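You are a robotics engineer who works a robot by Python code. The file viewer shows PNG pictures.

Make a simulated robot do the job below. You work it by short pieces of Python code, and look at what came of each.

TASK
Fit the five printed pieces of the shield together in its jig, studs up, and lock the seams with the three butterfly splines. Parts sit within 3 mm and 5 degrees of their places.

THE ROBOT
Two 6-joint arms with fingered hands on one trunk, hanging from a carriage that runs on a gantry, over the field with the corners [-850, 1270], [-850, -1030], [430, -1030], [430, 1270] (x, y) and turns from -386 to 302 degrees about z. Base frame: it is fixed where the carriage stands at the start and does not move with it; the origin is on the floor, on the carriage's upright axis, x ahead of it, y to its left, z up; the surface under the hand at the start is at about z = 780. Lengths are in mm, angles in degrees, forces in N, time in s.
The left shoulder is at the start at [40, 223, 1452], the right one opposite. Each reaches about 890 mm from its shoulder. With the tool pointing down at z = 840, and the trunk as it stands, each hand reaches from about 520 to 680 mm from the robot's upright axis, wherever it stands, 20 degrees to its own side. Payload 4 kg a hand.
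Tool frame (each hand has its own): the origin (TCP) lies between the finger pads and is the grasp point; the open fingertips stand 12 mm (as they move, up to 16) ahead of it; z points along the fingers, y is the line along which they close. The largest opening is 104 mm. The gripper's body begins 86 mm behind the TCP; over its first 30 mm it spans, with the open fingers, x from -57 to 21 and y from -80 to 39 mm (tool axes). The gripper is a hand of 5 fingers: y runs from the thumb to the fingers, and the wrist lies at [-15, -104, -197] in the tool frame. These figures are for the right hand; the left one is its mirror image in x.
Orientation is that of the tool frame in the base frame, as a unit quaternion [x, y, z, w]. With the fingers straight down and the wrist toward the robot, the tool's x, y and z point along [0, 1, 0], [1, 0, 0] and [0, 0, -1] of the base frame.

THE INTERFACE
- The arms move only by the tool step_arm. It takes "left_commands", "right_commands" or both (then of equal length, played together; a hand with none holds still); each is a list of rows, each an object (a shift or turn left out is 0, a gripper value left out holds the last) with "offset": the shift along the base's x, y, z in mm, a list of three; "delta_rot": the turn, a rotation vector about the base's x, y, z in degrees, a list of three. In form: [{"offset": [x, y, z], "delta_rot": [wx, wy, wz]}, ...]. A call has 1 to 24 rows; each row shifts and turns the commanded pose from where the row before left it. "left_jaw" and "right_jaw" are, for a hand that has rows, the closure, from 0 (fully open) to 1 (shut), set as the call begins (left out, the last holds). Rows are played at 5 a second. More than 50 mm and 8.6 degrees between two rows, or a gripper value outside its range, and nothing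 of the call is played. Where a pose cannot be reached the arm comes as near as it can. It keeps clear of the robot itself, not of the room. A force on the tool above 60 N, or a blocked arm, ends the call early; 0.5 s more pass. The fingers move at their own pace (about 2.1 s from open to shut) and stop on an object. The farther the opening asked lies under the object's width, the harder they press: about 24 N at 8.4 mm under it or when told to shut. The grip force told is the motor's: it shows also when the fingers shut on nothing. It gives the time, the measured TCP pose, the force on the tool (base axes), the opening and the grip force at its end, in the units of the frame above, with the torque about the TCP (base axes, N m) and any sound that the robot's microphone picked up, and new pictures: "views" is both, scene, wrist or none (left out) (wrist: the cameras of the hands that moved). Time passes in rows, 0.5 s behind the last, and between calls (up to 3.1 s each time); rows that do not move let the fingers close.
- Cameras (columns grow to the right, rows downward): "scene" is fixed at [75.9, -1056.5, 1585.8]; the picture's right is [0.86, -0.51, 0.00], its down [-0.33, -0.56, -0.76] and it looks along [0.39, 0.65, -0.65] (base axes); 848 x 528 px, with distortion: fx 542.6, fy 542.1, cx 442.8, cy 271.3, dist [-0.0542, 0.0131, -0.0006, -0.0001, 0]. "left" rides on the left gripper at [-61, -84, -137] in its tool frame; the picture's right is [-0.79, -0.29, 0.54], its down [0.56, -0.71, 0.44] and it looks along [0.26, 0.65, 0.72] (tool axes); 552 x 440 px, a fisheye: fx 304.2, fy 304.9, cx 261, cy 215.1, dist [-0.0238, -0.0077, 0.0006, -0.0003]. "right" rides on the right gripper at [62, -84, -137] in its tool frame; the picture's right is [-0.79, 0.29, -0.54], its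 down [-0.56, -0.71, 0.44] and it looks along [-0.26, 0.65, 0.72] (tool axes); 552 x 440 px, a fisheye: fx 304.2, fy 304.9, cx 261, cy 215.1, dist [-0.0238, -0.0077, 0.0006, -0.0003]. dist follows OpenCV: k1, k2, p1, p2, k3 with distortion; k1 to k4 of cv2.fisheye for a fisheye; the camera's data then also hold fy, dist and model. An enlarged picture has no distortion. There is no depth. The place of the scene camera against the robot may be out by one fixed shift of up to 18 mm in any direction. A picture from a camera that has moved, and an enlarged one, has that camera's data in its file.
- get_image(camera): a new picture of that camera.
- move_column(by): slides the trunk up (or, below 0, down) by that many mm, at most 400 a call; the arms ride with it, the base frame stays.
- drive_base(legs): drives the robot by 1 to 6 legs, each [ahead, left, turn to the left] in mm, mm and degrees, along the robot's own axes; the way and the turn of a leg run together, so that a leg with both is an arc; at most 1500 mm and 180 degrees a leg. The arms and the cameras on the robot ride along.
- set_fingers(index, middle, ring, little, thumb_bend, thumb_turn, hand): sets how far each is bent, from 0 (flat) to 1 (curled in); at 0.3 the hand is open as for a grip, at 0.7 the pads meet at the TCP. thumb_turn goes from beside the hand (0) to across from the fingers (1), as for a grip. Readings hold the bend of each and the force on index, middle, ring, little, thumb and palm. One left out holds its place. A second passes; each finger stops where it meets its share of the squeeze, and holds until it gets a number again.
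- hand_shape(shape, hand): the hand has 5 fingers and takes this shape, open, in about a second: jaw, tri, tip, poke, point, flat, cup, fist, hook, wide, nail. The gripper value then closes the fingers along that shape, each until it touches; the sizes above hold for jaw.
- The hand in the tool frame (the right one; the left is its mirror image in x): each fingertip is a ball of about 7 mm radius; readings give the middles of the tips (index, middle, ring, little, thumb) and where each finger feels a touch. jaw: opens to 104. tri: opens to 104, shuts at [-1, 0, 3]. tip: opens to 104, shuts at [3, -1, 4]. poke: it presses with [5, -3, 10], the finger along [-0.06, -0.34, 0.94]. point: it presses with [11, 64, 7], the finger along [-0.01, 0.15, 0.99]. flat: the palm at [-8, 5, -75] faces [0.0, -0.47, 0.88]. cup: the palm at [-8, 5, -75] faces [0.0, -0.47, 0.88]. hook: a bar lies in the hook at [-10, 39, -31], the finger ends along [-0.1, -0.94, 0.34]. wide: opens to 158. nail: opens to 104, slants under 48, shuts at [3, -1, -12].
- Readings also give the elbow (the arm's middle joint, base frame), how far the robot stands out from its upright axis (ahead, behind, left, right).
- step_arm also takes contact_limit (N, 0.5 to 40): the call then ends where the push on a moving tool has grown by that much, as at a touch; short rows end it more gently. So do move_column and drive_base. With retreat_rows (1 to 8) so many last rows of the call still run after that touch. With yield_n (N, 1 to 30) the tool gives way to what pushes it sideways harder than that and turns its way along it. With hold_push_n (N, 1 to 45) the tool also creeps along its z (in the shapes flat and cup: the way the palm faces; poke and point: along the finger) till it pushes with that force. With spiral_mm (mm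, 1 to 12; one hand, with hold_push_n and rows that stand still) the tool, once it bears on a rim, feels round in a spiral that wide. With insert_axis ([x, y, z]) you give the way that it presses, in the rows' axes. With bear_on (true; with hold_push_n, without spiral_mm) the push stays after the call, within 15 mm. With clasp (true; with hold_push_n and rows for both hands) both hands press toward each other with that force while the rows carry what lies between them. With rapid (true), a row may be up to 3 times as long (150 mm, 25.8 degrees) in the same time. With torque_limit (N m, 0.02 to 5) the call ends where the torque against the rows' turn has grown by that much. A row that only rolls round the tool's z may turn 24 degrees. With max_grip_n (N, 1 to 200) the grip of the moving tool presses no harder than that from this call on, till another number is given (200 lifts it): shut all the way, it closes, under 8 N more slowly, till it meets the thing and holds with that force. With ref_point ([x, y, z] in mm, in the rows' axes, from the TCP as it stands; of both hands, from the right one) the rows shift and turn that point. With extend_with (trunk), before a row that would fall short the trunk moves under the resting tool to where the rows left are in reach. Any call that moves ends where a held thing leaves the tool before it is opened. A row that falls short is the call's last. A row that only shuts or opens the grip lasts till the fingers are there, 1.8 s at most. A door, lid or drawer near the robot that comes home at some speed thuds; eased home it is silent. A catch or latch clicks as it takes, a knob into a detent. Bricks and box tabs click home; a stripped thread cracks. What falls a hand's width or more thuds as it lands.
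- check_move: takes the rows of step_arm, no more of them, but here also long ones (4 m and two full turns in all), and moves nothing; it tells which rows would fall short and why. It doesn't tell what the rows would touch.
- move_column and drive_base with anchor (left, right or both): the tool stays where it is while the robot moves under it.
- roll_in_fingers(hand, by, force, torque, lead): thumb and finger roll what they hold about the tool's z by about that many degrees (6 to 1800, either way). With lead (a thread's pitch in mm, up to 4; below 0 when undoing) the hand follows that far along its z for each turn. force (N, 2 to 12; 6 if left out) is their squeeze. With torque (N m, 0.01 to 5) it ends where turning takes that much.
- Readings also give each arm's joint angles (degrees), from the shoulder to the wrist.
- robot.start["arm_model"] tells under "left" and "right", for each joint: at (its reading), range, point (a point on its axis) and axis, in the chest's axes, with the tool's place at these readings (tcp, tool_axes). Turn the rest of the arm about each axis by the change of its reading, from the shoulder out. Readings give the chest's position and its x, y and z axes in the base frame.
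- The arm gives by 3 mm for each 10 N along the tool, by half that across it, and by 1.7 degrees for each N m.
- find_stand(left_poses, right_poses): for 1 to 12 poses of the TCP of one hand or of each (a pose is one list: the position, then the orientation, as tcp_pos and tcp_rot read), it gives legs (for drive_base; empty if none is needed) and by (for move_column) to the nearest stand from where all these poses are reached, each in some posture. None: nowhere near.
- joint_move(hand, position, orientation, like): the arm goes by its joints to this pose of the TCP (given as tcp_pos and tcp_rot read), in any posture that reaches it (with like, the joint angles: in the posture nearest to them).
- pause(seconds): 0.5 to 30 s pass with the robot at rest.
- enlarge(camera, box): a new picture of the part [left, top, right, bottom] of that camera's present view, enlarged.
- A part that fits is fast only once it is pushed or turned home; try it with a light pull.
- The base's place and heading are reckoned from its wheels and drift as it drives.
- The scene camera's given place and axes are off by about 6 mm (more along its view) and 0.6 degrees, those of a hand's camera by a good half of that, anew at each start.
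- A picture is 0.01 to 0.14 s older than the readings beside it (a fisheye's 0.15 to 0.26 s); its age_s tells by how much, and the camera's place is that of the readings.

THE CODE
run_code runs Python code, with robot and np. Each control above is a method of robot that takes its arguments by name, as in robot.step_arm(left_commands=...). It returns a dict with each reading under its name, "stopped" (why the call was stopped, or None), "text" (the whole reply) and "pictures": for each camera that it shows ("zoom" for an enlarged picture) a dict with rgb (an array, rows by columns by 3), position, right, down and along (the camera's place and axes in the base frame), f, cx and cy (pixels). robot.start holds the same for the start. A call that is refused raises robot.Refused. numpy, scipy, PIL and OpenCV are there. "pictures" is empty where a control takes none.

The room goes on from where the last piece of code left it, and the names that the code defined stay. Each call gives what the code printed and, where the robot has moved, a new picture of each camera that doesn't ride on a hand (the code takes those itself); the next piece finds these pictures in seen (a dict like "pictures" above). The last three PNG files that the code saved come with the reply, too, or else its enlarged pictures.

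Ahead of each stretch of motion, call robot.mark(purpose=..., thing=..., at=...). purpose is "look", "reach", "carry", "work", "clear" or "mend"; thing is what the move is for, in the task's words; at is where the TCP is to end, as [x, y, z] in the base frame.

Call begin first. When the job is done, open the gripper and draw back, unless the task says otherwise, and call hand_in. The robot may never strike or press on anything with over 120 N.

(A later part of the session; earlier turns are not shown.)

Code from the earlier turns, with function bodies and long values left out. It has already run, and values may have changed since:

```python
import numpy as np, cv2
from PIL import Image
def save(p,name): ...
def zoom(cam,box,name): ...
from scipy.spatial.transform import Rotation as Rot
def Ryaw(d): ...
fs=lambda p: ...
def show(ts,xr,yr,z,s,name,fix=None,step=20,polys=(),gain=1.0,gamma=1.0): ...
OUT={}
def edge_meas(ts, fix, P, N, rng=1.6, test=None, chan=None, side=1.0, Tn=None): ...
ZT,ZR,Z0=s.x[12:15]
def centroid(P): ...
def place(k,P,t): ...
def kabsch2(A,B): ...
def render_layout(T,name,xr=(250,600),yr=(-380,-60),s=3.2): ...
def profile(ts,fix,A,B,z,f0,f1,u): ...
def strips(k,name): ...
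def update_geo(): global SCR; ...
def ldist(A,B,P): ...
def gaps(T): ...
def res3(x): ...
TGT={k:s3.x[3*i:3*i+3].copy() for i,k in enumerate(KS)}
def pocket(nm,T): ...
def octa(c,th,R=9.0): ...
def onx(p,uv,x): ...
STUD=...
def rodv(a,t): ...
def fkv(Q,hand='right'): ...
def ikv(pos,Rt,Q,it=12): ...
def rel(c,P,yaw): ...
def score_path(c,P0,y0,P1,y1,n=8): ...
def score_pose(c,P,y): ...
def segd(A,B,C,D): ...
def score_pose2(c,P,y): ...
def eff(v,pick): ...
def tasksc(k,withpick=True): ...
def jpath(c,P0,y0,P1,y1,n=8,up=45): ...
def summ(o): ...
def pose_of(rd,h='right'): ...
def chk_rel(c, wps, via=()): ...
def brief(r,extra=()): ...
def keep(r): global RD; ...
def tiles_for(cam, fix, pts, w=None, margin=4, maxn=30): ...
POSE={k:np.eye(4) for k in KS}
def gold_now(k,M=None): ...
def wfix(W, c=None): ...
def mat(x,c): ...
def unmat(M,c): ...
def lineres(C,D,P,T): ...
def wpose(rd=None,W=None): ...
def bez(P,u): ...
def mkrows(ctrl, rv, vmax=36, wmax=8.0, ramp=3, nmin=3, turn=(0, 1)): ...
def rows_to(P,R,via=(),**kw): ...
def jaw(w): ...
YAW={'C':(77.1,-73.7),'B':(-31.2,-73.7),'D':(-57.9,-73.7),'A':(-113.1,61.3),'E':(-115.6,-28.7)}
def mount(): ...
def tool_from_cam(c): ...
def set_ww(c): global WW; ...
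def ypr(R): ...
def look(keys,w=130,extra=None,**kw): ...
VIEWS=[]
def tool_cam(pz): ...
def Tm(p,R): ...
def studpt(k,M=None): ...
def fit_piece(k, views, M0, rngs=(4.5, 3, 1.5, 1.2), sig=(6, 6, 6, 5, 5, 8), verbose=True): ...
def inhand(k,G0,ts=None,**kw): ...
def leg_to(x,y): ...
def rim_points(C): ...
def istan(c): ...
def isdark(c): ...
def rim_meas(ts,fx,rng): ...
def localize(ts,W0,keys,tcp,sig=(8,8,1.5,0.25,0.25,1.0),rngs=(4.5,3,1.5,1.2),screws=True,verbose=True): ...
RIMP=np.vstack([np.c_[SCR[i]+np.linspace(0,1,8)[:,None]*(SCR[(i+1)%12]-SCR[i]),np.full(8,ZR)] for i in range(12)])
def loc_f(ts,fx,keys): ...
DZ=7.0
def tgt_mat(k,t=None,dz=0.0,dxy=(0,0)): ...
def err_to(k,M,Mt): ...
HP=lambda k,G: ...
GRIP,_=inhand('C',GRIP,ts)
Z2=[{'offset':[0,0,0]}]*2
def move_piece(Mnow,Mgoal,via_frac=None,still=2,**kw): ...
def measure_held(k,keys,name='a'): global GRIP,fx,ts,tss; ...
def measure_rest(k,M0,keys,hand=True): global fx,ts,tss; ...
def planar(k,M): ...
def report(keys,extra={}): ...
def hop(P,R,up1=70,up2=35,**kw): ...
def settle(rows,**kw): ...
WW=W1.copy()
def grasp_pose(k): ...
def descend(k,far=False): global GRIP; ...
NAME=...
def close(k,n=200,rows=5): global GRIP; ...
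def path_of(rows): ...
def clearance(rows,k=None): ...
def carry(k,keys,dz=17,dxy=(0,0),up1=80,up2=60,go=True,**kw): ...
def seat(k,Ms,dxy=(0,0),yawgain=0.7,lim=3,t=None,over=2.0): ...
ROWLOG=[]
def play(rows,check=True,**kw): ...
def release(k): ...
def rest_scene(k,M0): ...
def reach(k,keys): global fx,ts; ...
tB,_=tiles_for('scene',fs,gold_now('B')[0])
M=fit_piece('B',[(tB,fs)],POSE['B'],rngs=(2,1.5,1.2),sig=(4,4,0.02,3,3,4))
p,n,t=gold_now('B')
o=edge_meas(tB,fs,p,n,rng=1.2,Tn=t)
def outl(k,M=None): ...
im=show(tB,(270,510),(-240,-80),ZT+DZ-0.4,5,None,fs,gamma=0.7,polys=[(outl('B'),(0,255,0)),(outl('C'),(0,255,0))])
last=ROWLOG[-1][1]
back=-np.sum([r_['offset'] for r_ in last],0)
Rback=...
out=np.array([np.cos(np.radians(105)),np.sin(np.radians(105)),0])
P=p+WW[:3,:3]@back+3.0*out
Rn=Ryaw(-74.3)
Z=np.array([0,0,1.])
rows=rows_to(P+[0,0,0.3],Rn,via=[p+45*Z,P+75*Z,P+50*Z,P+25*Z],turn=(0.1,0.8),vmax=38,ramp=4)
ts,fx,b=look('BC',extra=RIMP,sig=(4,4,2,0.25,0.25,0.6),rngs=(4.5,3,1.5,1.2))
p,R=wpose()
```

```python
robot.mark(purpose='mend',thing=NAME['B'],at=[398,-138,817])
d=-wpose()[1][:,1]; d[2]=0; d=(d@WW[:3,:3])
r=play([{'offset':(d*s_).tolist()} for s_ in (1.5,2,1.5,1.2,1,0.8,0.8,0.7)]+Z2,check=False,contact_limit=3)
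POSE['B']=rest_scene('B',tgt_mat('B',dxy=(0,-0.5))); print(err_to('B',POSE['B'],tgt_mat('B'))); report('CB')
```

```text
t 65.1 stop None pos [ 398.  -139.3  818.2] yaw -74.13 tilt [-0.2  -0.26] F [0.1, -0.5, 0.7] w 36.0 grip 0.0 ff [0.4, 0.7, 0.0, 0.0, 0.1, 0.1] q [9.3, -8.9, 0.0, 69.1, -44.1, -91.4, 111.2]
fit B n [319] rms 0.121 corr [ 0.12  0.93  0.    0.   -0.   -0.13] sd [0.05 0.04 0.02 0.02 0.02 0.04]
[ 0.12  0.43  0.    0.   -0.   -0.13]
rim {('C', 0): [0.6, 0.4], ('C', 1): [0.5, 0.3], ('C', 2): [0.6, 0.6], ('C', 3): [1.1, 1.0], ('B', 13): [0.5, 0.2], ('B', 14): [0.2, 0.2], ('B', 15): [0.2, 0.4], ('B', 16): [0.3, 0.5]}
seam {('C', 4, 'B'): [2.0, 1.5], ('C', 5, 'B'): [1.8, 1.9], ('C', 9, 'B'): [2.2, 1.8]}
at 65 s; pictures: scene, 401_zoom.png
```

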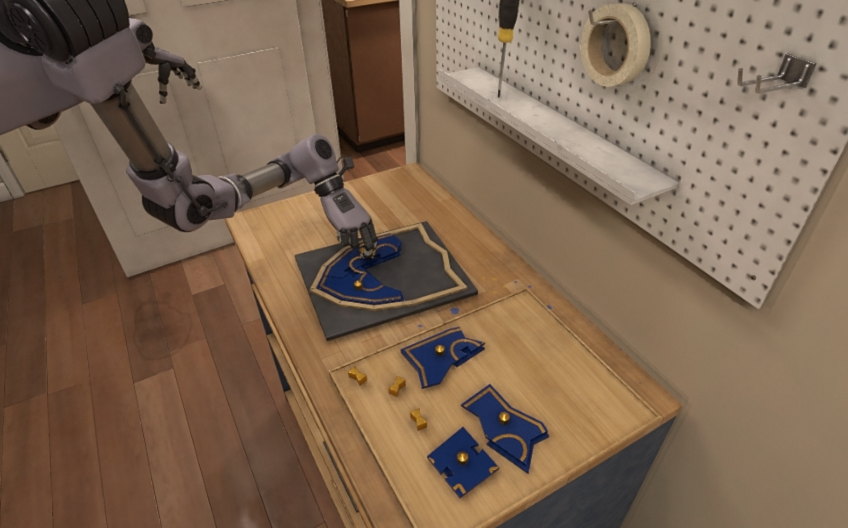

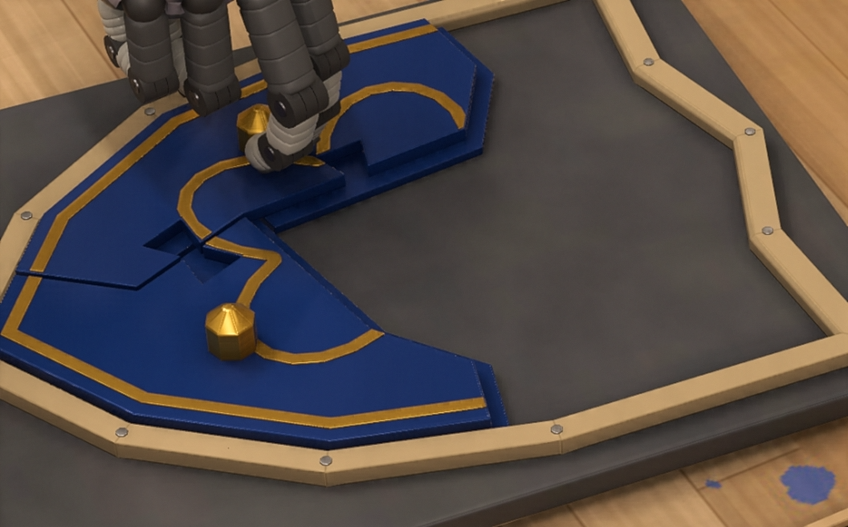

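```python
def wnear(P,yaw):
    xs=[];ws=[]
    for V,rd,(p,R) in VIEWS:
        if np.linalg.norm(np.array(rd['robot x, y, heading'][:2])-RD['robot x, y, heading'][:2])>15 or abs(rd['chest position'][2]-RD['chest position'][2])>10: continue
        p0,R_0=pose_of(rd); x=np.r_[p-p0,Rot.from_matrix(R@R_0.T).as_rotvec(degrees=True)]
        if np.abs(x[3:]).max()>1: continue
        xs.append(x); ws.append(1/(40**2+np.sum((p-P)**2)+(2*(ypr(R)[2]-yaw))**2)**2)
    x=np.average(xs,axis=0,weights=ws); return mat(x,np.asarray(P,float))
for V,rd,(p,R) in VIEWS: print(p,ypr(R)[2].round(0),p-pose_of(rd)[0],Rot.from_matrix(R@pose_of(rd)[1].T).as_rotvec(degrees=True))
POSE['D']=rest_scene('D',POSE['D']); P,R=grasp_pose('D'); robot.mark(purpose='reach',thing=NAME['D'],at=P.round(0).tolist())
WW=wnear(P,YAW['D'][0]); p,Rn=wpose(); ty=Rn[:,1]*[1,1,0]; Z=np.array([0,0,1.]); Ph=P+28*Z
rows=[{'offset':(1.2*ty).tolist()},{'offset':(2.3*ty+1.5*Z).tolist()}]; p1=3.5*ty+1.5*Z
rows+=mkrows([np.zeros(3),45*Z,70*Z,Ph-p-p1+35*Z,Ph-p-p1],Rot.from_matrix(R@Rn.T).as_rotvec(degrees=True),vmax=40,turn=(0.15,0.9))
print(len(rows)); r=settle(rows)
ts,fx,b=look('DAE',sig=(4,4,2,0.25,0.25,0.6),rngs=(4.5,3,1.5,1.2)); save(b,'a.png'); print('to go',P-wpose()[0],ypr(R)-ypr(wpose()[1]))
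for k in 'CB': POSE[k]=rest_scene(k,POSE[k]); print(err_to(k,POSE[k],tgt_mat(k)))
```

```text
[ 601.9  -676.57  809.05] 78.0 [ 2.   -0.57 -1.45] [0.03 0.07 0.09]
[ 482.26 -343.04  869.28] 78.0 [ 1.86 -0.34 -0.52] [-0.03 -0.1   0.01]
[ 482.27 -343.05  869.27] 78.0 [ 1.87 -0.35 -0.53] [-0.02 -0.09  0.01]
[ 343.26 -242.96  832.74] -71.0 [0.46 2.74 0.54] [-0.06 -0.21  0.31]
[ 342.58 -243.13  831.54] -71.0 [-0.42  2.77 -0.86] [-0.02 -0.07  0.05]
[ 345.39 -245.26  825.19] -70.0 [-0.01  1.44 -1.11] [-0.08  0.   -0.12]
[ 345.85 -246.24  816.08] -70.0 [-0.75  1.86 -1.22] [-0.13 -0.01  0.07]
[ 343.91 -245.92  814.61] -71.0 [-1.29  2.48 -1.59] [-0.16 -0.07 -0.07]
[ 537.52 -541.69  834.34] -32.0 [ 1.62 -0.69 -7.66] [-0.18  4.39 -0.69]
[ 535.31 -540.82  839.77] -31.0 [-0.59  0.18 -2.23] [0.22 0.11 0.1 ]
[ 403.01 -147.    831.84] -74.0 [-1.29  3.9  -1.66] [-0.06 -0.13  0.05]
[ 401.38 -147.95  824.26] -73.0 [ 0.58  2.55 -0.64] [-0.08 -0.04 -0.02]
[ 401.28 -149.11  819.6 ] -73.0 [-1.02  2.59 -1.3 ] [ 0.06 -0.05 -0.02]
[ 401.47 -148.23  819.83] -74.0 [ 0.27  2.87 -1.17] [0.03 0.01 0.05]
[ 402.4  -148.64  816.1 ] -74.0 [-0.2   3.36 -0.1 ] [ 0.05 -0.04  0.02]
[ 422.71 -668.18  837.22] -58.0 [-1.29  1.02 -0.88] [0.07 0.14 0.04]
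[ 399.93 -145.64  817.12] -74.0 [-1.07  2.26  0.12] [-0.09  0.03 -0.04]
fit D n [329] rms 0.019 corr [-0.   -0.    0.    0.01 -0.    0.  ] sd [0.02 0.03 0.02 0.02 0.02 0.03]
19
t 69.4 stop None pos [ 425.1 -664.1  838. ] yaw -58.06 tilt [0.08 0.14] F [-0.7, 0.5, 0.7] w 35.8 grip 0.1 ff [0.1, 0.0, 0.1, 0.0, 0.1, 0.0] q [-33.9, 55.1, 0.0, 68.9, 16.9, -42.3, 104.3]
localize n 349 rim 0 screws 0 rms 0.062 corr [ 0.78  0.64  0.09  0.02 -0.08 -0.05] sd [0.05 0.06 0.1  0.05 0.05 0.01]
tiles 5 tool [ 423.24 -663.16  836.3 ] [  0.27   0.12 -58.12] reading [ 425.1 -664.1  838. ] [  0.08   0.14 -58.06]
to go [  0.25  -1.04 -27.36] [-0.27 -0.12  0.2 ]
fit C n [68] rms 0.032 corr [-0.04  0.07  0.    0.    0.   -0.03] sd [0.16 0.1  0.02 0.02 0.02 0.25]
[ 0.01 -0.29  0.    0.01 -0.    0.04]
fit B n [355] rms 0.170 corr [-0.03 -0.01  0.    0.   -0.    0.04] sd [0.05 0.04 0.02 0.02 0.02 0.05]
[ 0.08  0.41  0.    0.01 -0.   -0.09]
at 69 s; pictures: scene, a.png
```

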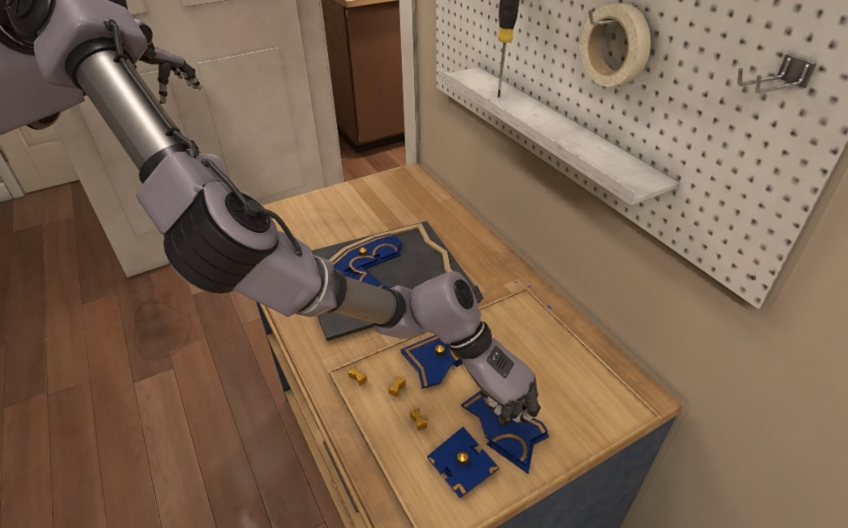

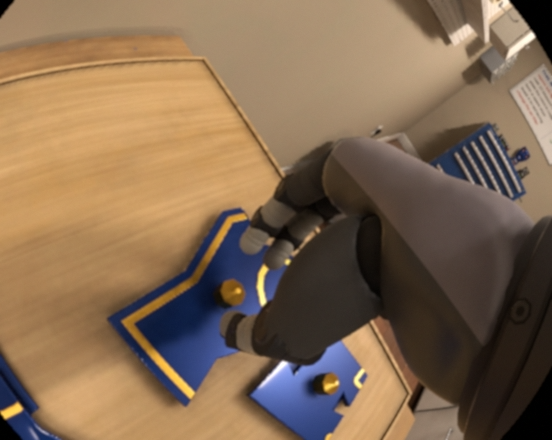

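```python
GZ=13.1; GC=np.array([-1.3,1.5,0])
descend('D')
s_=studpt('D',GRIP)
if abs(s_[0]+1.3)<2 and abs(s_[1]-1.5)<2.5 and 11.5<s_[2]<14.2: close('D',rows=3)
zoom('right',[200,200,330,360],'a');
```

```text
t 71.6 stop None pos [ 425.  -665.7  811.1] yaw -58.06 tilt [-0.25  0.05] F [-0.1, -0.2, 0.1] w 35.8 grip 0.3 ff [0.0, 0.0, 0.0, 0.0, 0.1, 0.0] q [-26.2, 49.4, 0.0, 60.9, 13.0, -40.2, 98.7]
fit D n [221] rms 0.057 corr [-0.88 -0.25  0.62 -0.46 -0.18  0.03] sd [0.1  0.22 0.61 0.44 0.58 0.04]
 stud in tool [-1.22  1.13 13.48] turn against nominal [-0.36 -0.08 -0.17]
t 73.8 stop None pos [ 425.  -665.7  811.1] yaw -58.06 tilt [-0.25  0.05] F [-0.4, 0.7, -0.1] w 9.0 grip 24.0 ff [10.3, 12.6, 0.2, 0.0, 21.9, 0.0] q [-26.2, 49.4, 0.0, 60.9, 13.0, -40.2, 98.8]
[[6.5, 9.4, 3.3], [-9.4, 10.0, 4.3], [-27.7, -5.6, -63.6], [-41.7, -8.1, -67.8], [0.3, -14.7, 1.9]] [[3.0, 6.1, 3.8], [-7.6, 5.8, 3.7], None, None, [-1.3, -9.9, 2.1]]
fit D n [224] rms 0.053 corr [-0.79 -1.54 -0.49  0.43 -0.07  0.04] sd [0.1  0.2  0.58 0.41 0.55 0.04]
 stud in tool [-2.01 -0.41 12.99] turn against nominal [ 0.07 -0.15 -0.14]
at 74 s; pictures: scene, a.png
```

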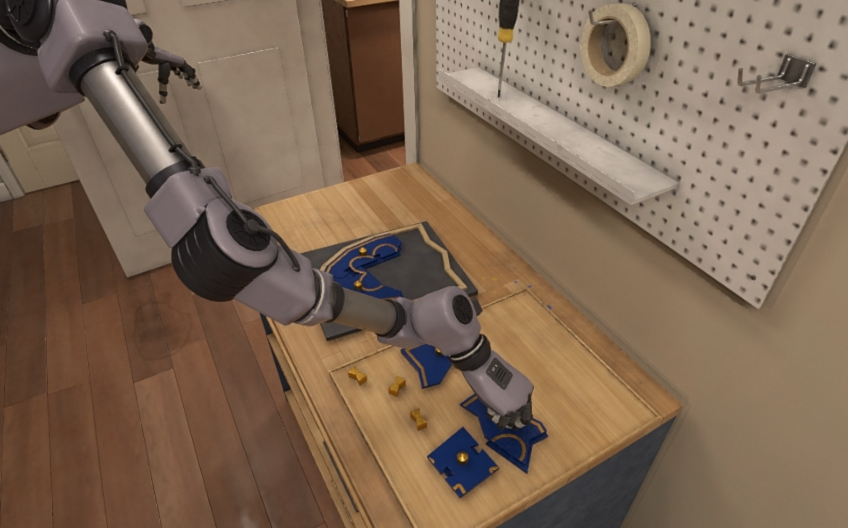

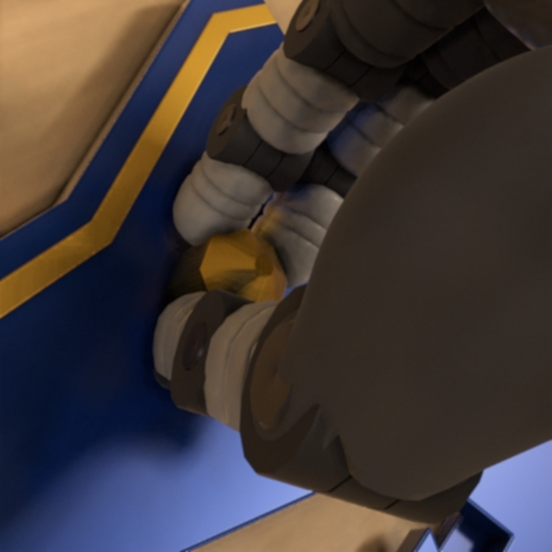

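```python
WW=wnear([515,-182,830],-73.7)
Ms=carry('D','B',dz=16,up1=85,up2=55,vmax=38)
zoom('scene',[290,215,480,335],'b');
```

```text
18 clearance (np.float64(27.6), 'A', 4.25)
t 77.9 stop None pos [ 518.  -183.4  834.4] yaw -73.56 tilt [ 0.03 -0.23] F [-0.4, -0.7, -1.3] w 8.7 grip 23.5 ff [10.7, 13.1, 0.1, 0.1, 21.4, 0.1] q [24.4, 2.7, 0.0, 51.4, -33.8, -85.9, 108.4]
localize n 469 rim 78 screws 5 rms 0.047 corr [ 0.16  0.47  0.28 -0.02 -0.03 -0.02] sd [0.04 0.04 0.07 0.03 0.02 0.01]
tiles 9 tool [ 517.08 -181.8   832.47] [ -0.11  -0.27 -73.49] reading [ 518.  -183.4  834.4] [  0.03  -0.23 -73.56]
fit D n [224] rms 0.051 corr [ 0.04  0.08 -0.19  1.16  1.01 -0.18] sd [0.11 0.22 0.6  0.4  0.49 0.03]
 stud in tool [-1.97 -0.33 12.8 ] turn against nominal [ 1.23  0.86 -0.32]
fit D n [205, 224] rms 0.056 corr [ 0.03  0.18  0.35  0.39 -0.18  0.  ] sd [0.02 0.03 0.04 0.05 0.08 0.03]
hand only [-0.49  0.23 16.11  1.31 -0.74  0.51] both [-0.46  0.41 16.47  1.69 -0.93  0.51]
at 78 s; pictures: scene, a.png, b.png
```

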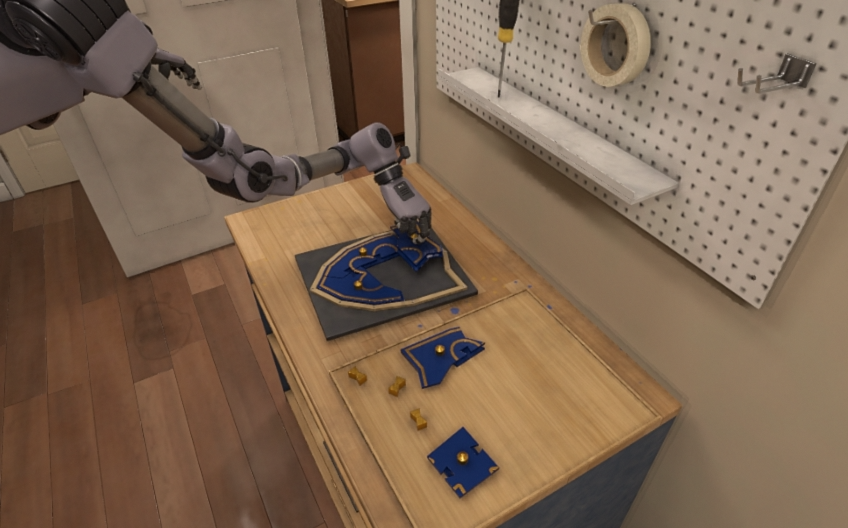

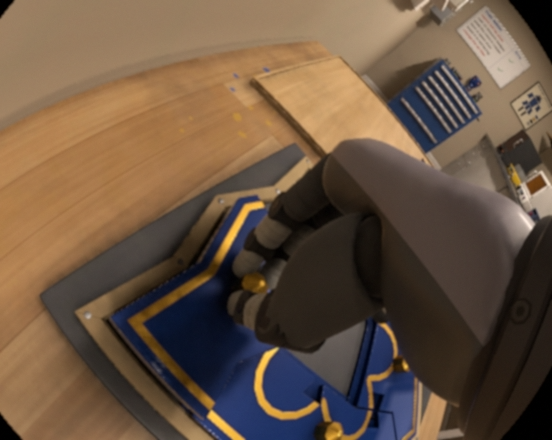

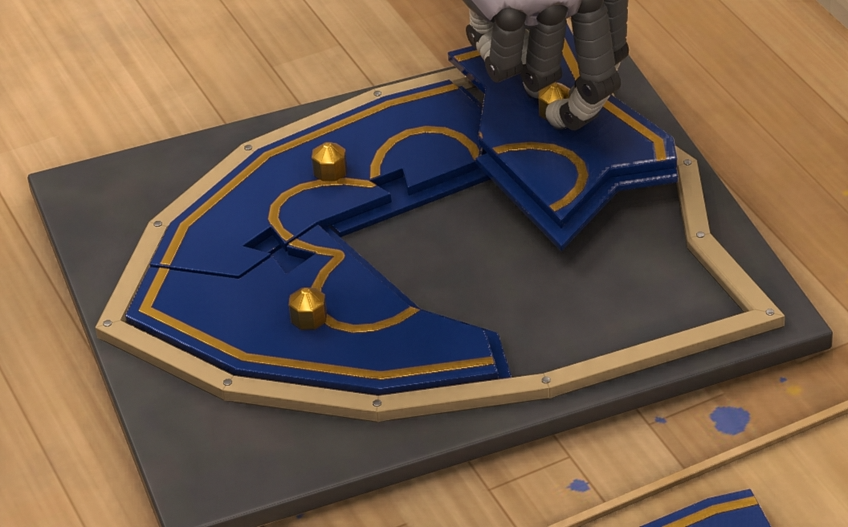

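```python
def align_rows(Mnow,Mgoal,straight=5.0,n1=3):
    T=Mgoal@np.linalg.inv(Mnow)@Tm(*wpose()); p,R=wpose(); d=T[:3,3]-p+[0,0,straight]; rv=Rot.from_matrix(T[:3,:3]@R.T).as_rotvec(degrees=True)
    w=np.array([0.3,0.45,0.25]) if n1==3 else np.ones(n1)/n1
    rows=[{'offset':(d*f@WW[:3,:3]).tolist(),'delta_rot':(rv*f@WW[:3,:3]).tolist()} for f in w]
    return rows+[{'offset':[0,0,-straight*f]} for f in (0.4,0.35,0.25)]
def soft(k,Ms,gain=0.75,t=None):
    tt=(TGT[k] if t is None else t).copy(); tt[2]+=err_to(k,Ms,tgt_mat(k,t))[5]*(1-gain); return tt
r=play(align_rows(Ms,tgt_mat('D',soft('D',Ms),dz=8.0,dxy=(0.4,0.0)))+Z2,contact_limit=4)
Ms=measure_held('D','B'); report('B',{'D':planar('D',Ms)})
```

```text
t 79.7 stop None pos [ 519.2 -184.9  824.4] yaw -73.89 tilt [-1.73  0.8 ] F [-0.9, 0.1, -0.4] w 8.7 grip 23.9 ff [10.7, 13.2, 0.1, 0.0, 21.3, 0.1] q [26.8, 2.4, 0.0, 45.2, -35.0, -84.6, 110.2]
localize n 513 rim 69 screws 7 rms 0.049 corr [ 2.63  1.2   1.34  0.1  -0.04 -0.11] sd [0.04 0.04 0.06 0.03 0.02 0.01]
tiles 8 tool [ 518.54 -181.89  823.26] [ -1.76   0.76 -73.87] reading [ 519.2 -184.9  824.4] [ -1.73   0.8  -73.89]
fit D n [218] rms 0.051 corr [-0.   -0.08 -0.21  0.12  0.02  0.01] sd [0.11 0.22 0.6  0.4  0.49 0.03]
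 stud in tool [-1.98 -0.41 12.59] turn against nominal [ 1.35  0.88 -0.31]
fit D n [209, 218] rms 0.073 corr [-0.02  0.08  0.01  0.26 -0.13 -0.02] sd [0.02 0.03 0.04 0.05 0.08 0.03]
hand only [ 0.72 -0.13  7.16 -0.22  0.29  0.1 ] both [ 0.7  -0.05  7.17  0.04  0.16  0.07]
rim {('B', 13): [0.5, 0.2], ('B', 14): [0.2, 0.2], ('B', 15): [0.3, 0.4], ('B', 16): [0.3, 0.4], ('D', 8): [0.7, 0.8], ('D', 0): [0.1, 0.1], ('D', 1): [0.0, -0.1], ('D', 2): [0.1, 0.1]}
seam {('B', 0, 'D'): [1.5, 1.6], ('B', 1, 'D'): [1.6, 1.7]}
at 80 s; pictures: scene, a.png
```

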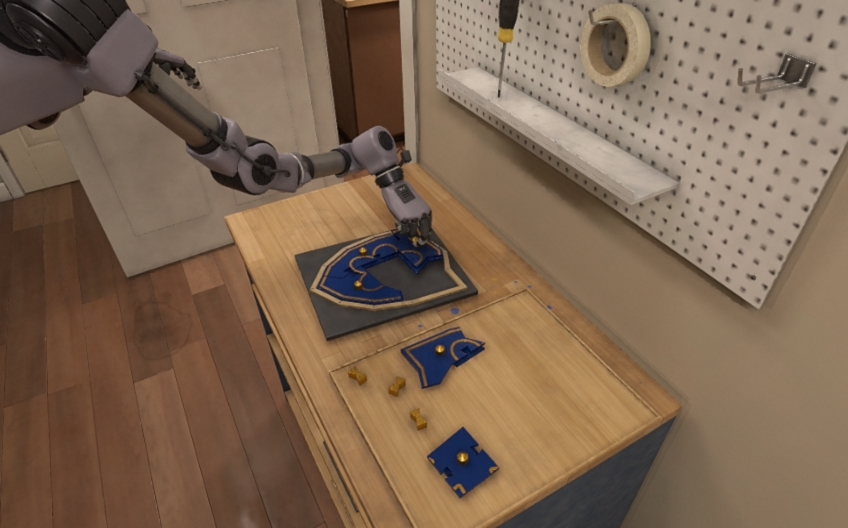

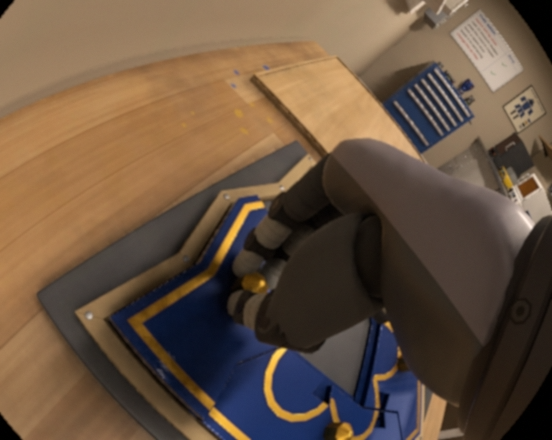

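```python
def sink(dxy,dz,n=8,lim=4,dyaw=0):
    w=np.linspace(1.5,0.6,n); w/=w.sum(); wl=np.r_[np.ones(3)/3,np.zeros(n-3)]
    r=play([{'offset':[dxy[0]*a,dxy[1]*a,-dz*f],'delta_rot':[0,0,dyaw*a]} for f,a in zip(w,wl)]+Z2,check=False,contact_limit=lim)
    if r['stopped']: r=keep(robot.pause(seconds=0.5)); brief(r)
    return r
r=sink((-0.45,0.2),7.8)
Ms=measure_held('D','B'); report('B',{'D':planar('D',Ms)}); print(r['right_bend'],r['right_fingertips'])
```

```text
t 82.1 stop stopped in row 9 (right hand): the force on the tool changed by as much as was asked; the commanded pose now lies on the row's line, as far along as the tool got pos [ 518.6 -183.1  816.9] yaw -73.88 tilt [-1.85  0.78] F [-1.3, 0.1, -0.8] w 8.3 grip 24.4 ff [9.9, 14.4, 0.1, 0.0, 22.0, 0.0] q [27.3, 2.3, 0.0, 43.0, -35.2, -83.2, 111.2]
t 82.6 stop None pos [ 518.6 -183.   817. ] yaw -73.88 tilt [-1.85  0.78] F [-0.4, -0.1, -0.6] w 8.3 grip 23.9 ff [9.9, 14.6, 0.0, 0.0, 21.8, 0.1] q [27.3, 2.3, 0.0, 43.0, -35.2, -83.2, 111.2]
localize n 489 rim 74 screws 6 rms 0.051 corr [ 0.42 -0.06  1.2   0.05 -0.05  0.02] sd [0.04 0.04 0.06 0.03 0.02 0.01]
tiles 8 tool [ 518.09 -181.77  816.28] [ -1.78   0.75 -73.9 ] reading [ 518.6 -183.   817. ] [ -1.85   0.78 -73.88]
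fit D n [215] rms 0.070 corr [-0.21  0.18  0.52 -0.27 -0.02 -0.25] sd [0.11 0.23 0.64 0.43 0.51 0.04]
 stud in tool [-2.18 -0.23 13.11] turn against nominal [ 1.08  0.86 -0.56]
fit D n [211, 215] rms 0.078 corr [ 0.04  0.27  0.44  0.59 -0.18 -0.02] sd [0.02 0.03 0.04 0.05 0.08 0.03]
hand only [ 0.12 -0.26 -0.33 -0.51  0.23  0.32] both [0.16 0.01 0.12 0.08 0.05 0.3 ]
rim {('B', 13): [0.5, 0.2], ('B', 14): [0.2, 0.2], ('B', 15): [0.3, 0.4], ('B', 16): [0.3, 0.4], ('D', 8): [0.8, 0.7], ('D', 0): [0.9, 0.7], ('D', 1): [0.5, 0.2], ('D', 2): [0.5, 0.4]}
seam {('B', 0, 'D'): [0.7, 1.0], ('B', 1, 'D'): [1.1, 1.3]}
[0.69, 0.68, 1.0, 1.0, 0.64, 1.0] [[6.5, 9.4, 3.3], [-9.4, 10.0, 4.3], [-26.9, -4.8, -65.1], [-42.5, -7.4, -71.3], [0.3, -14.7, 1.9]]
at 83 s; pictures: scene, a.png
```

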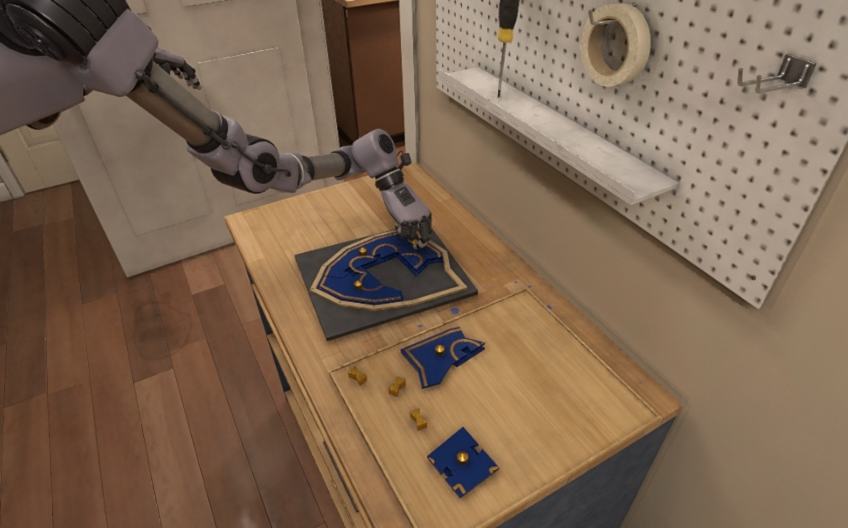

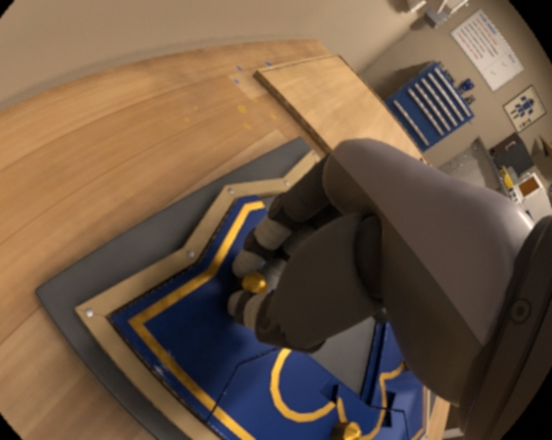

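```python
p,_=wpose(); robot.mark(purpose='clear',thing=NAME['D'],at=(p+[0,0,25]).round(0).tolist())
r=keep(robot.set_fingers(thumb_bend=0.56,hand='right')); brief(r); print(r['right_bend'],r['right_fingertips'])
POSE['D']=rest_scene('D',tgt_mat('D')); report('BD')
```

```text
t 83.8 stop None pos [ 518.  -185.   816.9] yaw -73.88 tilt [-1.85  0.78] F [0.7, -2.4, 0.0] w 20.2 grip 1.0 ff [1.1, 1.6, 0.0, 0.0, 0.1, 0.0] q [27.3, 2.4, 0.0, 43.1, -35.2, -83.2, 111.1]
[0.68, 0.67, 1.0, 1.0, 0.57, 1.0] [[6.5, 9.4, 3.3], [-9.4, 11.1, 3.8], [-26.9, -4.8, -65.1], [-42.5, -7.4, -71.3], [-2.1, -25.3, 2.4]]
fit D n [214] rms 0.081 corr [-0.2   0.45  0.    0.01 -0.01  0.1 ] sd [0.03 0.06 0.02 0.02 0.02 0.04]
rim {('B', 13): [0.5, 0.2], ('B', 14): [0.2, 0.2], ('B', 15): [0.3, 0.4], ('B', 16): [0.3, 0.4], ('D', 8): [0.3, 0.4], ('D', 0): [1.1, 1.0], ('D', 1): [0.8, 0.7], ('D', 2): [1.1, 1.1]}
seam {('B', 0, 'D'): [0.7, 0.8], ('B', 1, 'D'): [0.6, 0.7]}
at 84 s; pictures: scene, 479_zoom.png
```

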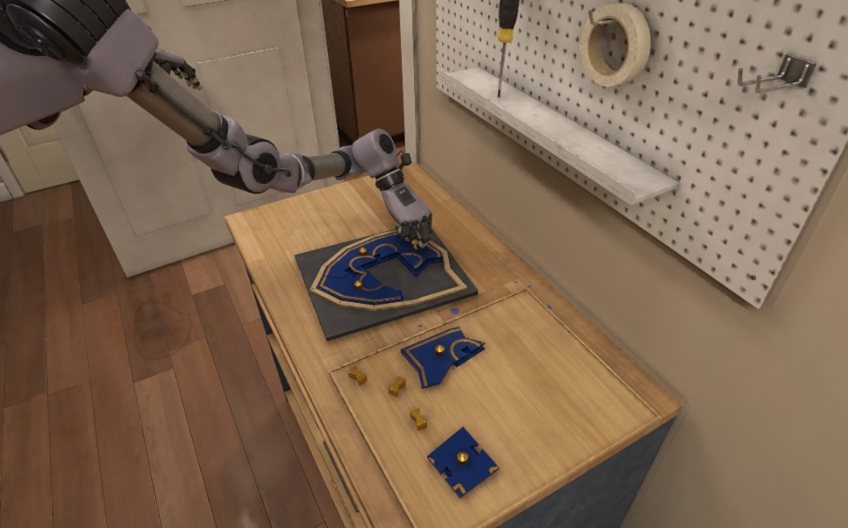

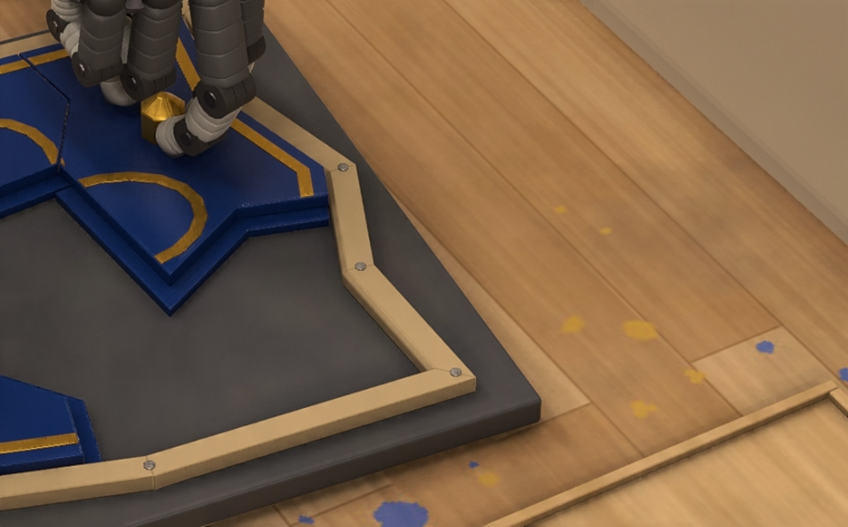

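```python
r=keep(robot.set_fingers(index=0.56,middle=0.56,hand='right')); brief(r); print(r['right_bend'],r['right_fingertips'])
POSE['D']=rest_scene('D',POSE['D']); print(err_to('D',POSE['D'],tgt_mat('D')))
def reach(k,keys,**kw):
    global ts,fx,WW
    POSE[k]=rest_scene(k,POSE[k])
    P,R=grasp_pose(k); robot.mark(purpose='reach',thing=NAME[k],at=P.round(0).tolist()); WW=wnear(P,YAW[k][0])
    rows=hop(P+[0,0,29],R,**kw); c=clearance(rows); print(len(rows),c); assert c[0]>4
    r=settle(rows,right_jaw=jaw(36))
    ts,fx,b=look(keys,sig=(4,4,2,0.25,0.25,0.6),rngs=(4.5,3,1.5,1.2)); save(b,'a.png'); print('to go',P-wpose()[0],ypr(R)-ypr(wpose()[1]))
# test the whole turn for the fourth piece before choosing the grasp
def chk(wps):
    p,R=wpose(); y=ypr(R)[2]; rows=[]
    for X,yy in wps: rows.append({'offset':(np.array(X,float)-p).tolist(),'delta_rot':[0,0,float(yy-y)]}); p=np.array(X,float); y=yy
    return robot.check_move(right_commands=rows)['text'].split('\n')[0:-1]
sA=STUD['A']; tA=place('A',[sA],TGT['A'])[0]
print(chk([([*sA,840],-113.1),([*sA,809],-113.1),([*sA,860],-113.1),([*(sA+tA)/2,870],-26),([*tA,850],61.3),([*tA,816],61.3)]))
```

```text
t 84.8 stop None pos [ 519.2 -184.1  818.2] yaw -73.89 tilt [-1.64  0.93] F [0.8, 0.2, 1.3] w 36.7 grip 0.1 ff [0.0, 0.1, 0.1, 0.0, 0.7, 0.1] q [27.3, 2.3, 0.0, 43.1, -35.1, -83.3, 111.1]
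[0.56, 0.56, 1.0, 1.0, 0.57, 1.0] [[7.4, 25.0, 4.2], [-9.8, 25.3, 4.4], [-26.9, -4.8, -65.1], [-42.5, -7.4, -71.3], [-2.1, -25.4, 3.1]]
fit D n [221] rms 0.066 corr [-0.   -0.01  0.    0.   -0.01 -0.  ] sd [0.03 0.06 0.02 0.02 0.02 0.04]
[-0.2   0.44  0.    0.01 -0.01  0.09]
['every row is in reach']
at 85 s; pictures: scene, 483_zoom.png
```

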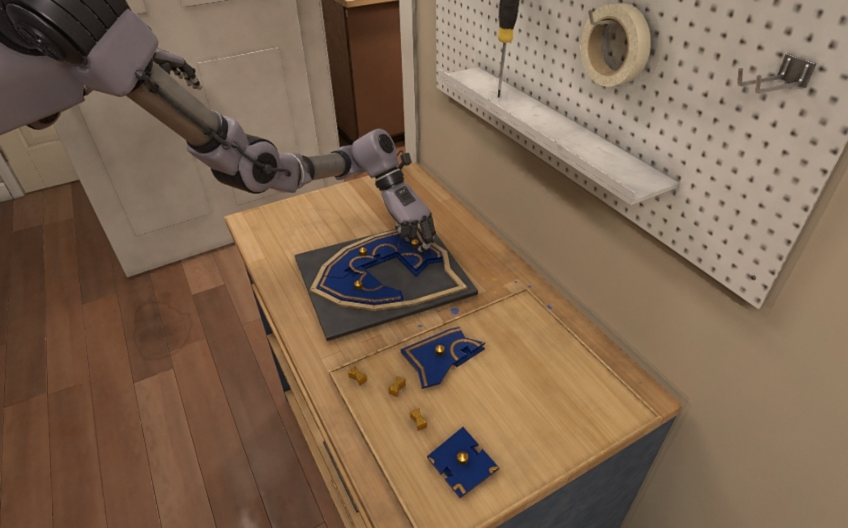

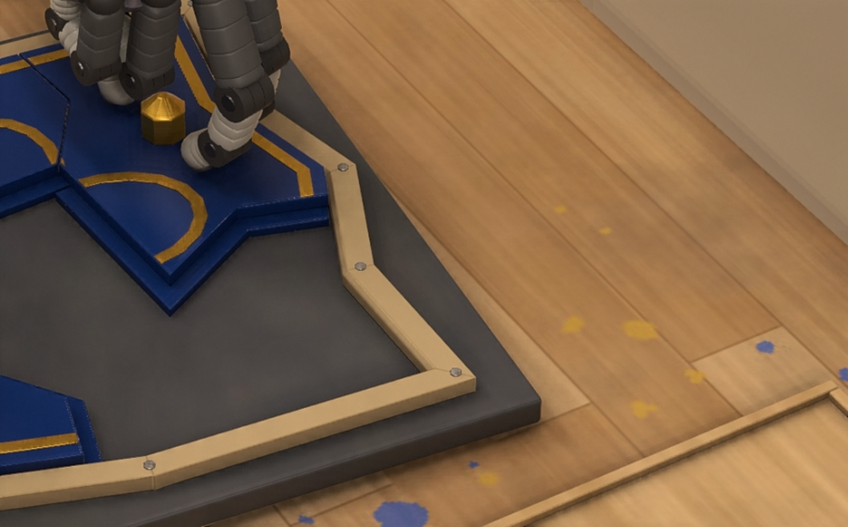

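```python
def reach(k,keys,**kw):
    global ts,fx,WW
    POSE[k]=rest_scene(k,POSE[k])
    P,R=grasp_pose(k); robot.mark(purpose='reach',thing=NAME[k],at=P.round(0).tolist()); WW=wnear(P,YAW[k][0])
    rows=hop(P+[0,0,29],R,**kw); c=clearance(rows); print(len(rows),c); assert c[0]>4
    r=settle(rows)
    ts,fx,b=look(keys,sig=(4,4,2,0.25,0.25,0.6),rngs=(4.5,3,1.5,1.2)); save(b,'a.png'); print('to go',P-wpose()[0],ypr(R)-ypr(wpose()[1]))
reach('A','AE')
for k in 'CBD': POSE[k]=rest_scene(k,POSE[k]); print(err_to(k,POSE[k],tgt_mat(k)))
report('CBD',{k:TGT[k] for k in 'AE'}); zoom('scene',[290,215,480,335],'b');
```

```text
fit A n [391] rms 0.024 corr [ 0.12  0.06  0.    0.   -0.01  0.01] sd [0.02 0.03 0.02 0.02 0.02 0.03]
13 (np.float64(5.2), 'D', 1.5)
t 88.2 stop None pos [ 407.3 -483.5  840.1] yaw -113.18 tilt [-0.2   0.16] F [0.2, -0.1, -0.1] w 37.1 grip 0.0 ff [0.1, 0.0, 0.0, 0.1, 0.0, 0.1] q [-6.0, 35.3, 0.0, 78.0, 11.5, -101.9, 137.5]
localize n 262 rim 0 screws 0 rms 0.080 corr [ 0.34  0.74  0.08  0.04 -0.04 -0.06] sd [0.08 0.05 0.18 0.06 0.1  0.03]
tiles 3 tool [ 407.04 -482.61  838.36] [  -0.27   -0.   -113.17] reading [ 407.3 -483.5  840.1] [  -0.2     0.16 -113.18]
to go [  1.02  -0.06 -29.12] [0.27 0.   0.09]
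fit C n [363] rms 0.030 corr [ 0.04 -0.04 -0.    0.01 -0.    0.02] sd [0.04 0.04 0.02 0.02 0.02 0.05]
[ 0.05 -0.33 -0.    0.01 -0.    0.06]
fit B n [242] rms 0.106 corr [ 0.   -0.    0.   -0.   -0.01 -0.01] sd [0.05 0.05 0.02 0.02 0.02 0.05]
[ 0.09  0.41  0.    0.   -0.01 -0.1 ]
fit D n [23] rms 0.099 corr [ 0.04  0.07  0.    0.   -0.    0.1 ] sd [0.25 0.45 0.02 0.02 0.02 0.81]
[-0.16  0.51  0.    0.01 -0.01  0.19]
rim {('C', 0): [0.6, 0.4], ('C', 1): [0.5, 0.3], ('C', 2): [0.6, 0.6], ('C', 3): [1.1, 1.0], ('B', 13): [0.5, 0.2], ('B', 14): [0.2, 0.2], ('B', 15): [0.3, 0.4], ('B', 16): [0.3, 0.4], ('A', 0): [0.6, 0.7], ('A', 1): [0.7, 0.7], ('A', 11): [0.7, 0.5], ('A', 12): [0.7, 0.7], ('D', 8): [0.3, 0.3], ('D', 0): [1.2, 1.0], ('D', 1): [0.7, 0.5], ('D', 2): [1.0, 1.0]}
seam {('C', 4, 'B'): [1.9, 1.4], ('C', 5, 'B'): [1.7, 1.8], ('C', 9, 'B'): [2.1, 1.7], ('C', 10, 'E'): [1.3, 1.1], ('C', 11, 'A'): [1.4, 1.2], ('C', 12, 'A'): [0.8, 0.9], ('B', 0, 'D'): [0.6, 0.8], ('B', 1, 'D'): [0.5, 0.7], ('D', 3, 'A'): [1.8, 1.7], ('D', 4, 'A'): [1.2, 1.2], ('D', 5, 'E'): [1.2, 1.2], ('B', 2, 'E'): [1.3, 1.5], ('B', 6, 'E'): [1.6, 1.6], ('A', 8, 'E'): [0.9, 1.1], ('A', 4, 'E'): [1.3, 1.4]}
at 88 s; pictures: scene, a.png, b.png
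```

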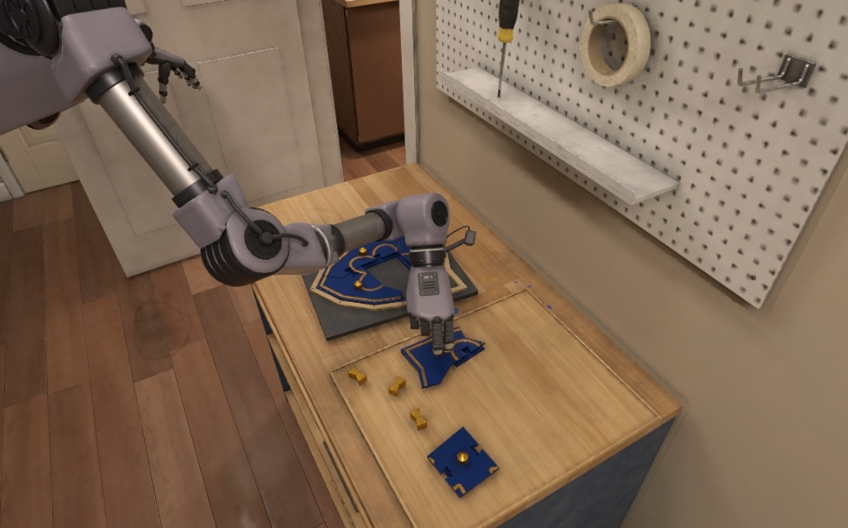

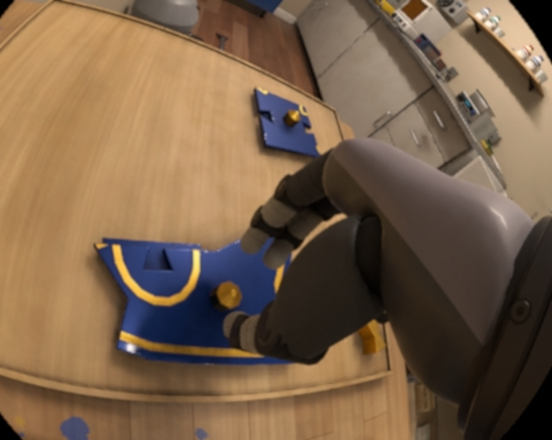

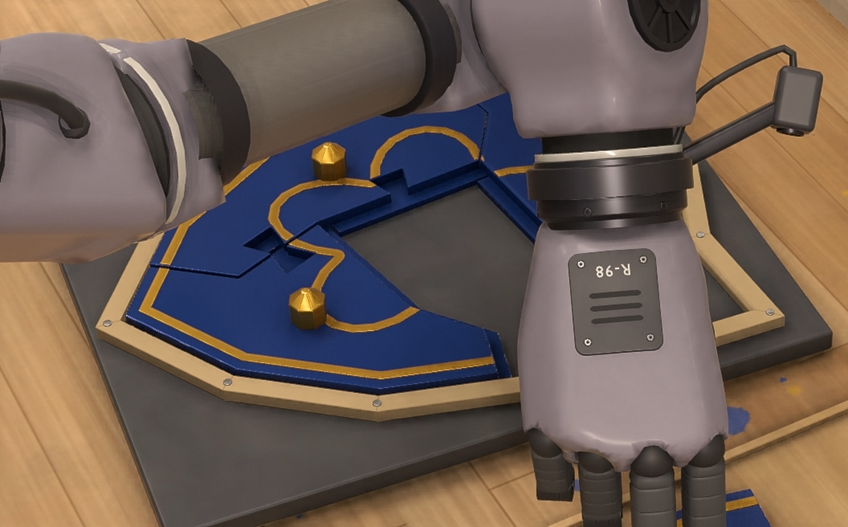

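```python
POSE['D']=tgt_mat('D',TGT['D']+[0,0,0.09],dxy=(-0.2,0.44))
GC=np.array([-1.5,1.0,0])
def descend(k,**kw):
    global GRIP
    P,R=grasp_pose(k); p,_=wpose(); robot.mark(purpose='reach',thing=NAME[k],at=P.round(0).tolist())
    r=play(rows_to(P,R,via=[np.r_[P[:2],p[2]-8]],vmax=5,ramp=2)+Z2,contact_limit=4,**kw)
    GRIP,_=inhand(k,np.linalg.inv(Tm(*wpose()))@POSE[k])
descend('A',right_jaw=jaw(40))
s_=studpt('A',GRIP)
if abs(s_[0]+1.5)<2 and abs(s_[1]-1.0)<2.5 and 11.5<s_[2]<14.2: close('A',rows=3)
zoom('right',[200,200,330,360],'a');
```

```text
t 90.3 stop None pos [ 409.4 -484.9  810.9] yaw -113.07 tilt [-0.25 -0.07] F [-0.7, -0.4, 0.7] w 39.3 grip 0.1 ff [0.1, 0.6, 0.1, 0.1, 0.0, 0.0] q [-2.9, 32.2, 0.0, 70.0, 7.8, -96.7, 135.7]
fit A n [181] rms 0.085 corr [1.26 0.55 0.12 0.06 0.12 0.21] sd [0.07 0.14 0.3  0.47 0.36 0.16]
 stud in tool [-1.72  1.2  12.73] turn against nominal [ 0.27 -0.2   0.23]
t 92.0 stop None pos [ 409.2 -484.7  810.6] yaw -113.07 tilt [-0.25 -0.07] F [0.5, 0.3, 0.5] w 10.9 grip 16.5 ff [7.0, 9.0, 0.0, 0.0, 15.7, 0.1] q [-2.9, 32.2, 0.0, 70.0, 7.7, -96.7, 135.8]
[[6.4, 9.2, 4.0], [-10.5, 9.6, 2.7], [-25.5, -7.2, -58.5], [-42.4, -10.0, -64.6], [-0.1, -15.2, 1.5]] [[3.0, 6.3, 4.3], [-7.4, 6.0, 3.0], None, None, [-0.9, -10.0, 3.0]]
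fit A n [232] rms 0.089 corr [-0.47 -2.57  0.09 -0.04 -0.03 -0.29] sd [0.07 0.06 0.24 0.7  0.18 0.06]
 stud in tool [-2.19 -1.37 12.82] turn against nominal [ 0.22 -0.23 -0.06]
at 92 s; pictures: scene, a.png
```

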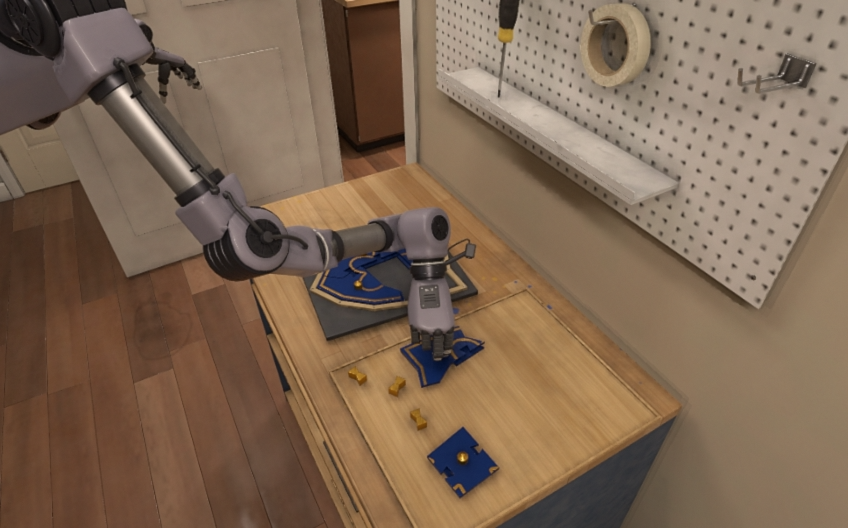

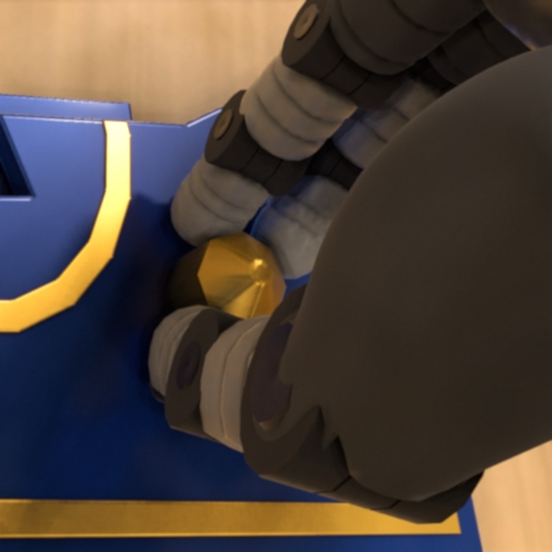

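```python
robot.mark(purpose='carry',thing=NAME['A'],at=[479,-294,816])
p,R=wpose(); r=play(rows_to(p+[0,0,35],R,vmax=12,ramp=2))
GRIP,_=inhand('A',GRIP)
WW=wnear([480,-294,830],61)
Tt=tgt_mat('A',dz=17)@np.linalg.inv(GRIP); p,R=wpose(); P=Tt[:3,3]; print(P,ypr(Tt[:3,:3]),Rot.from_matrix(Tt[:3,:3]@R.T).as_rotvec(degrees=True))
rows=rows_to(P,Tt[:3,:3],via=[p+[0,0,25],P+[0,0,35],P+[0,0,20]],wmax=8.5,ramp=3.2); c=clearance(rows,'A'); print(len(rows),c,np.sum([r_['delta_rot'] for r_ in rows],0))
if c[0]>7 and rows[5]['delta_rot'][2]>0:
    settle(rows); Ms=measure_held('A','CBD'); zoom('scene',[330,205,520,325],'b')
```

```text
t 93.4 stop None pos [ 408.3 -483.5  845.7] yaw -113.07 tilt [-0.25 -0.07] F [-0.1, 1.6, -1.1] w 8.4 grip 23.5 ff [10.0, 13.6, 0.1, 0.0, 22.2, 0.0] q [-6.3, 36.0, 0.0, 79.0, 12.2, -102.7, 137.7]
fit A n [223] rms 0.079 corr [ 0.04  0.92 -0.36  0.85  1.09  3.84] sd [0.09 0.08 0.24 0.64 0.19 0.08]
 stud in tool [-2.15 -0.45 12.46] turn against nominal [1.08 0.87 3.77]
[ 476.12 -293.22  832.98] [ 0.57 -1.26 65.06] [ -2.18  -0.49 178.09]
25 (np.float64(33.4), 'C', 24.0) [ -1.89  -0.57 178.09]
Traceback (most recent call last):
  File "code73", line 9, in <module>
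    settle(rows); Ms=measure_held('A','CBD'); zoom('scene',[330,205,520,325],'b')
    ~~~~~~^^^^^^
  File "code48", line 10, in settle
    r=play(rows,**kw); r=keep(robot.pause(seconds=0.5)); return r
  File "code58", line 4, in play
    assert len(rows)<=24,len(rows)
           ^^^^^^^^^^^^^
AssertionError: 25
at 93 s; pictures: scene, 523_zoom.png, 524_zoom.png, 525_zoom.png
```

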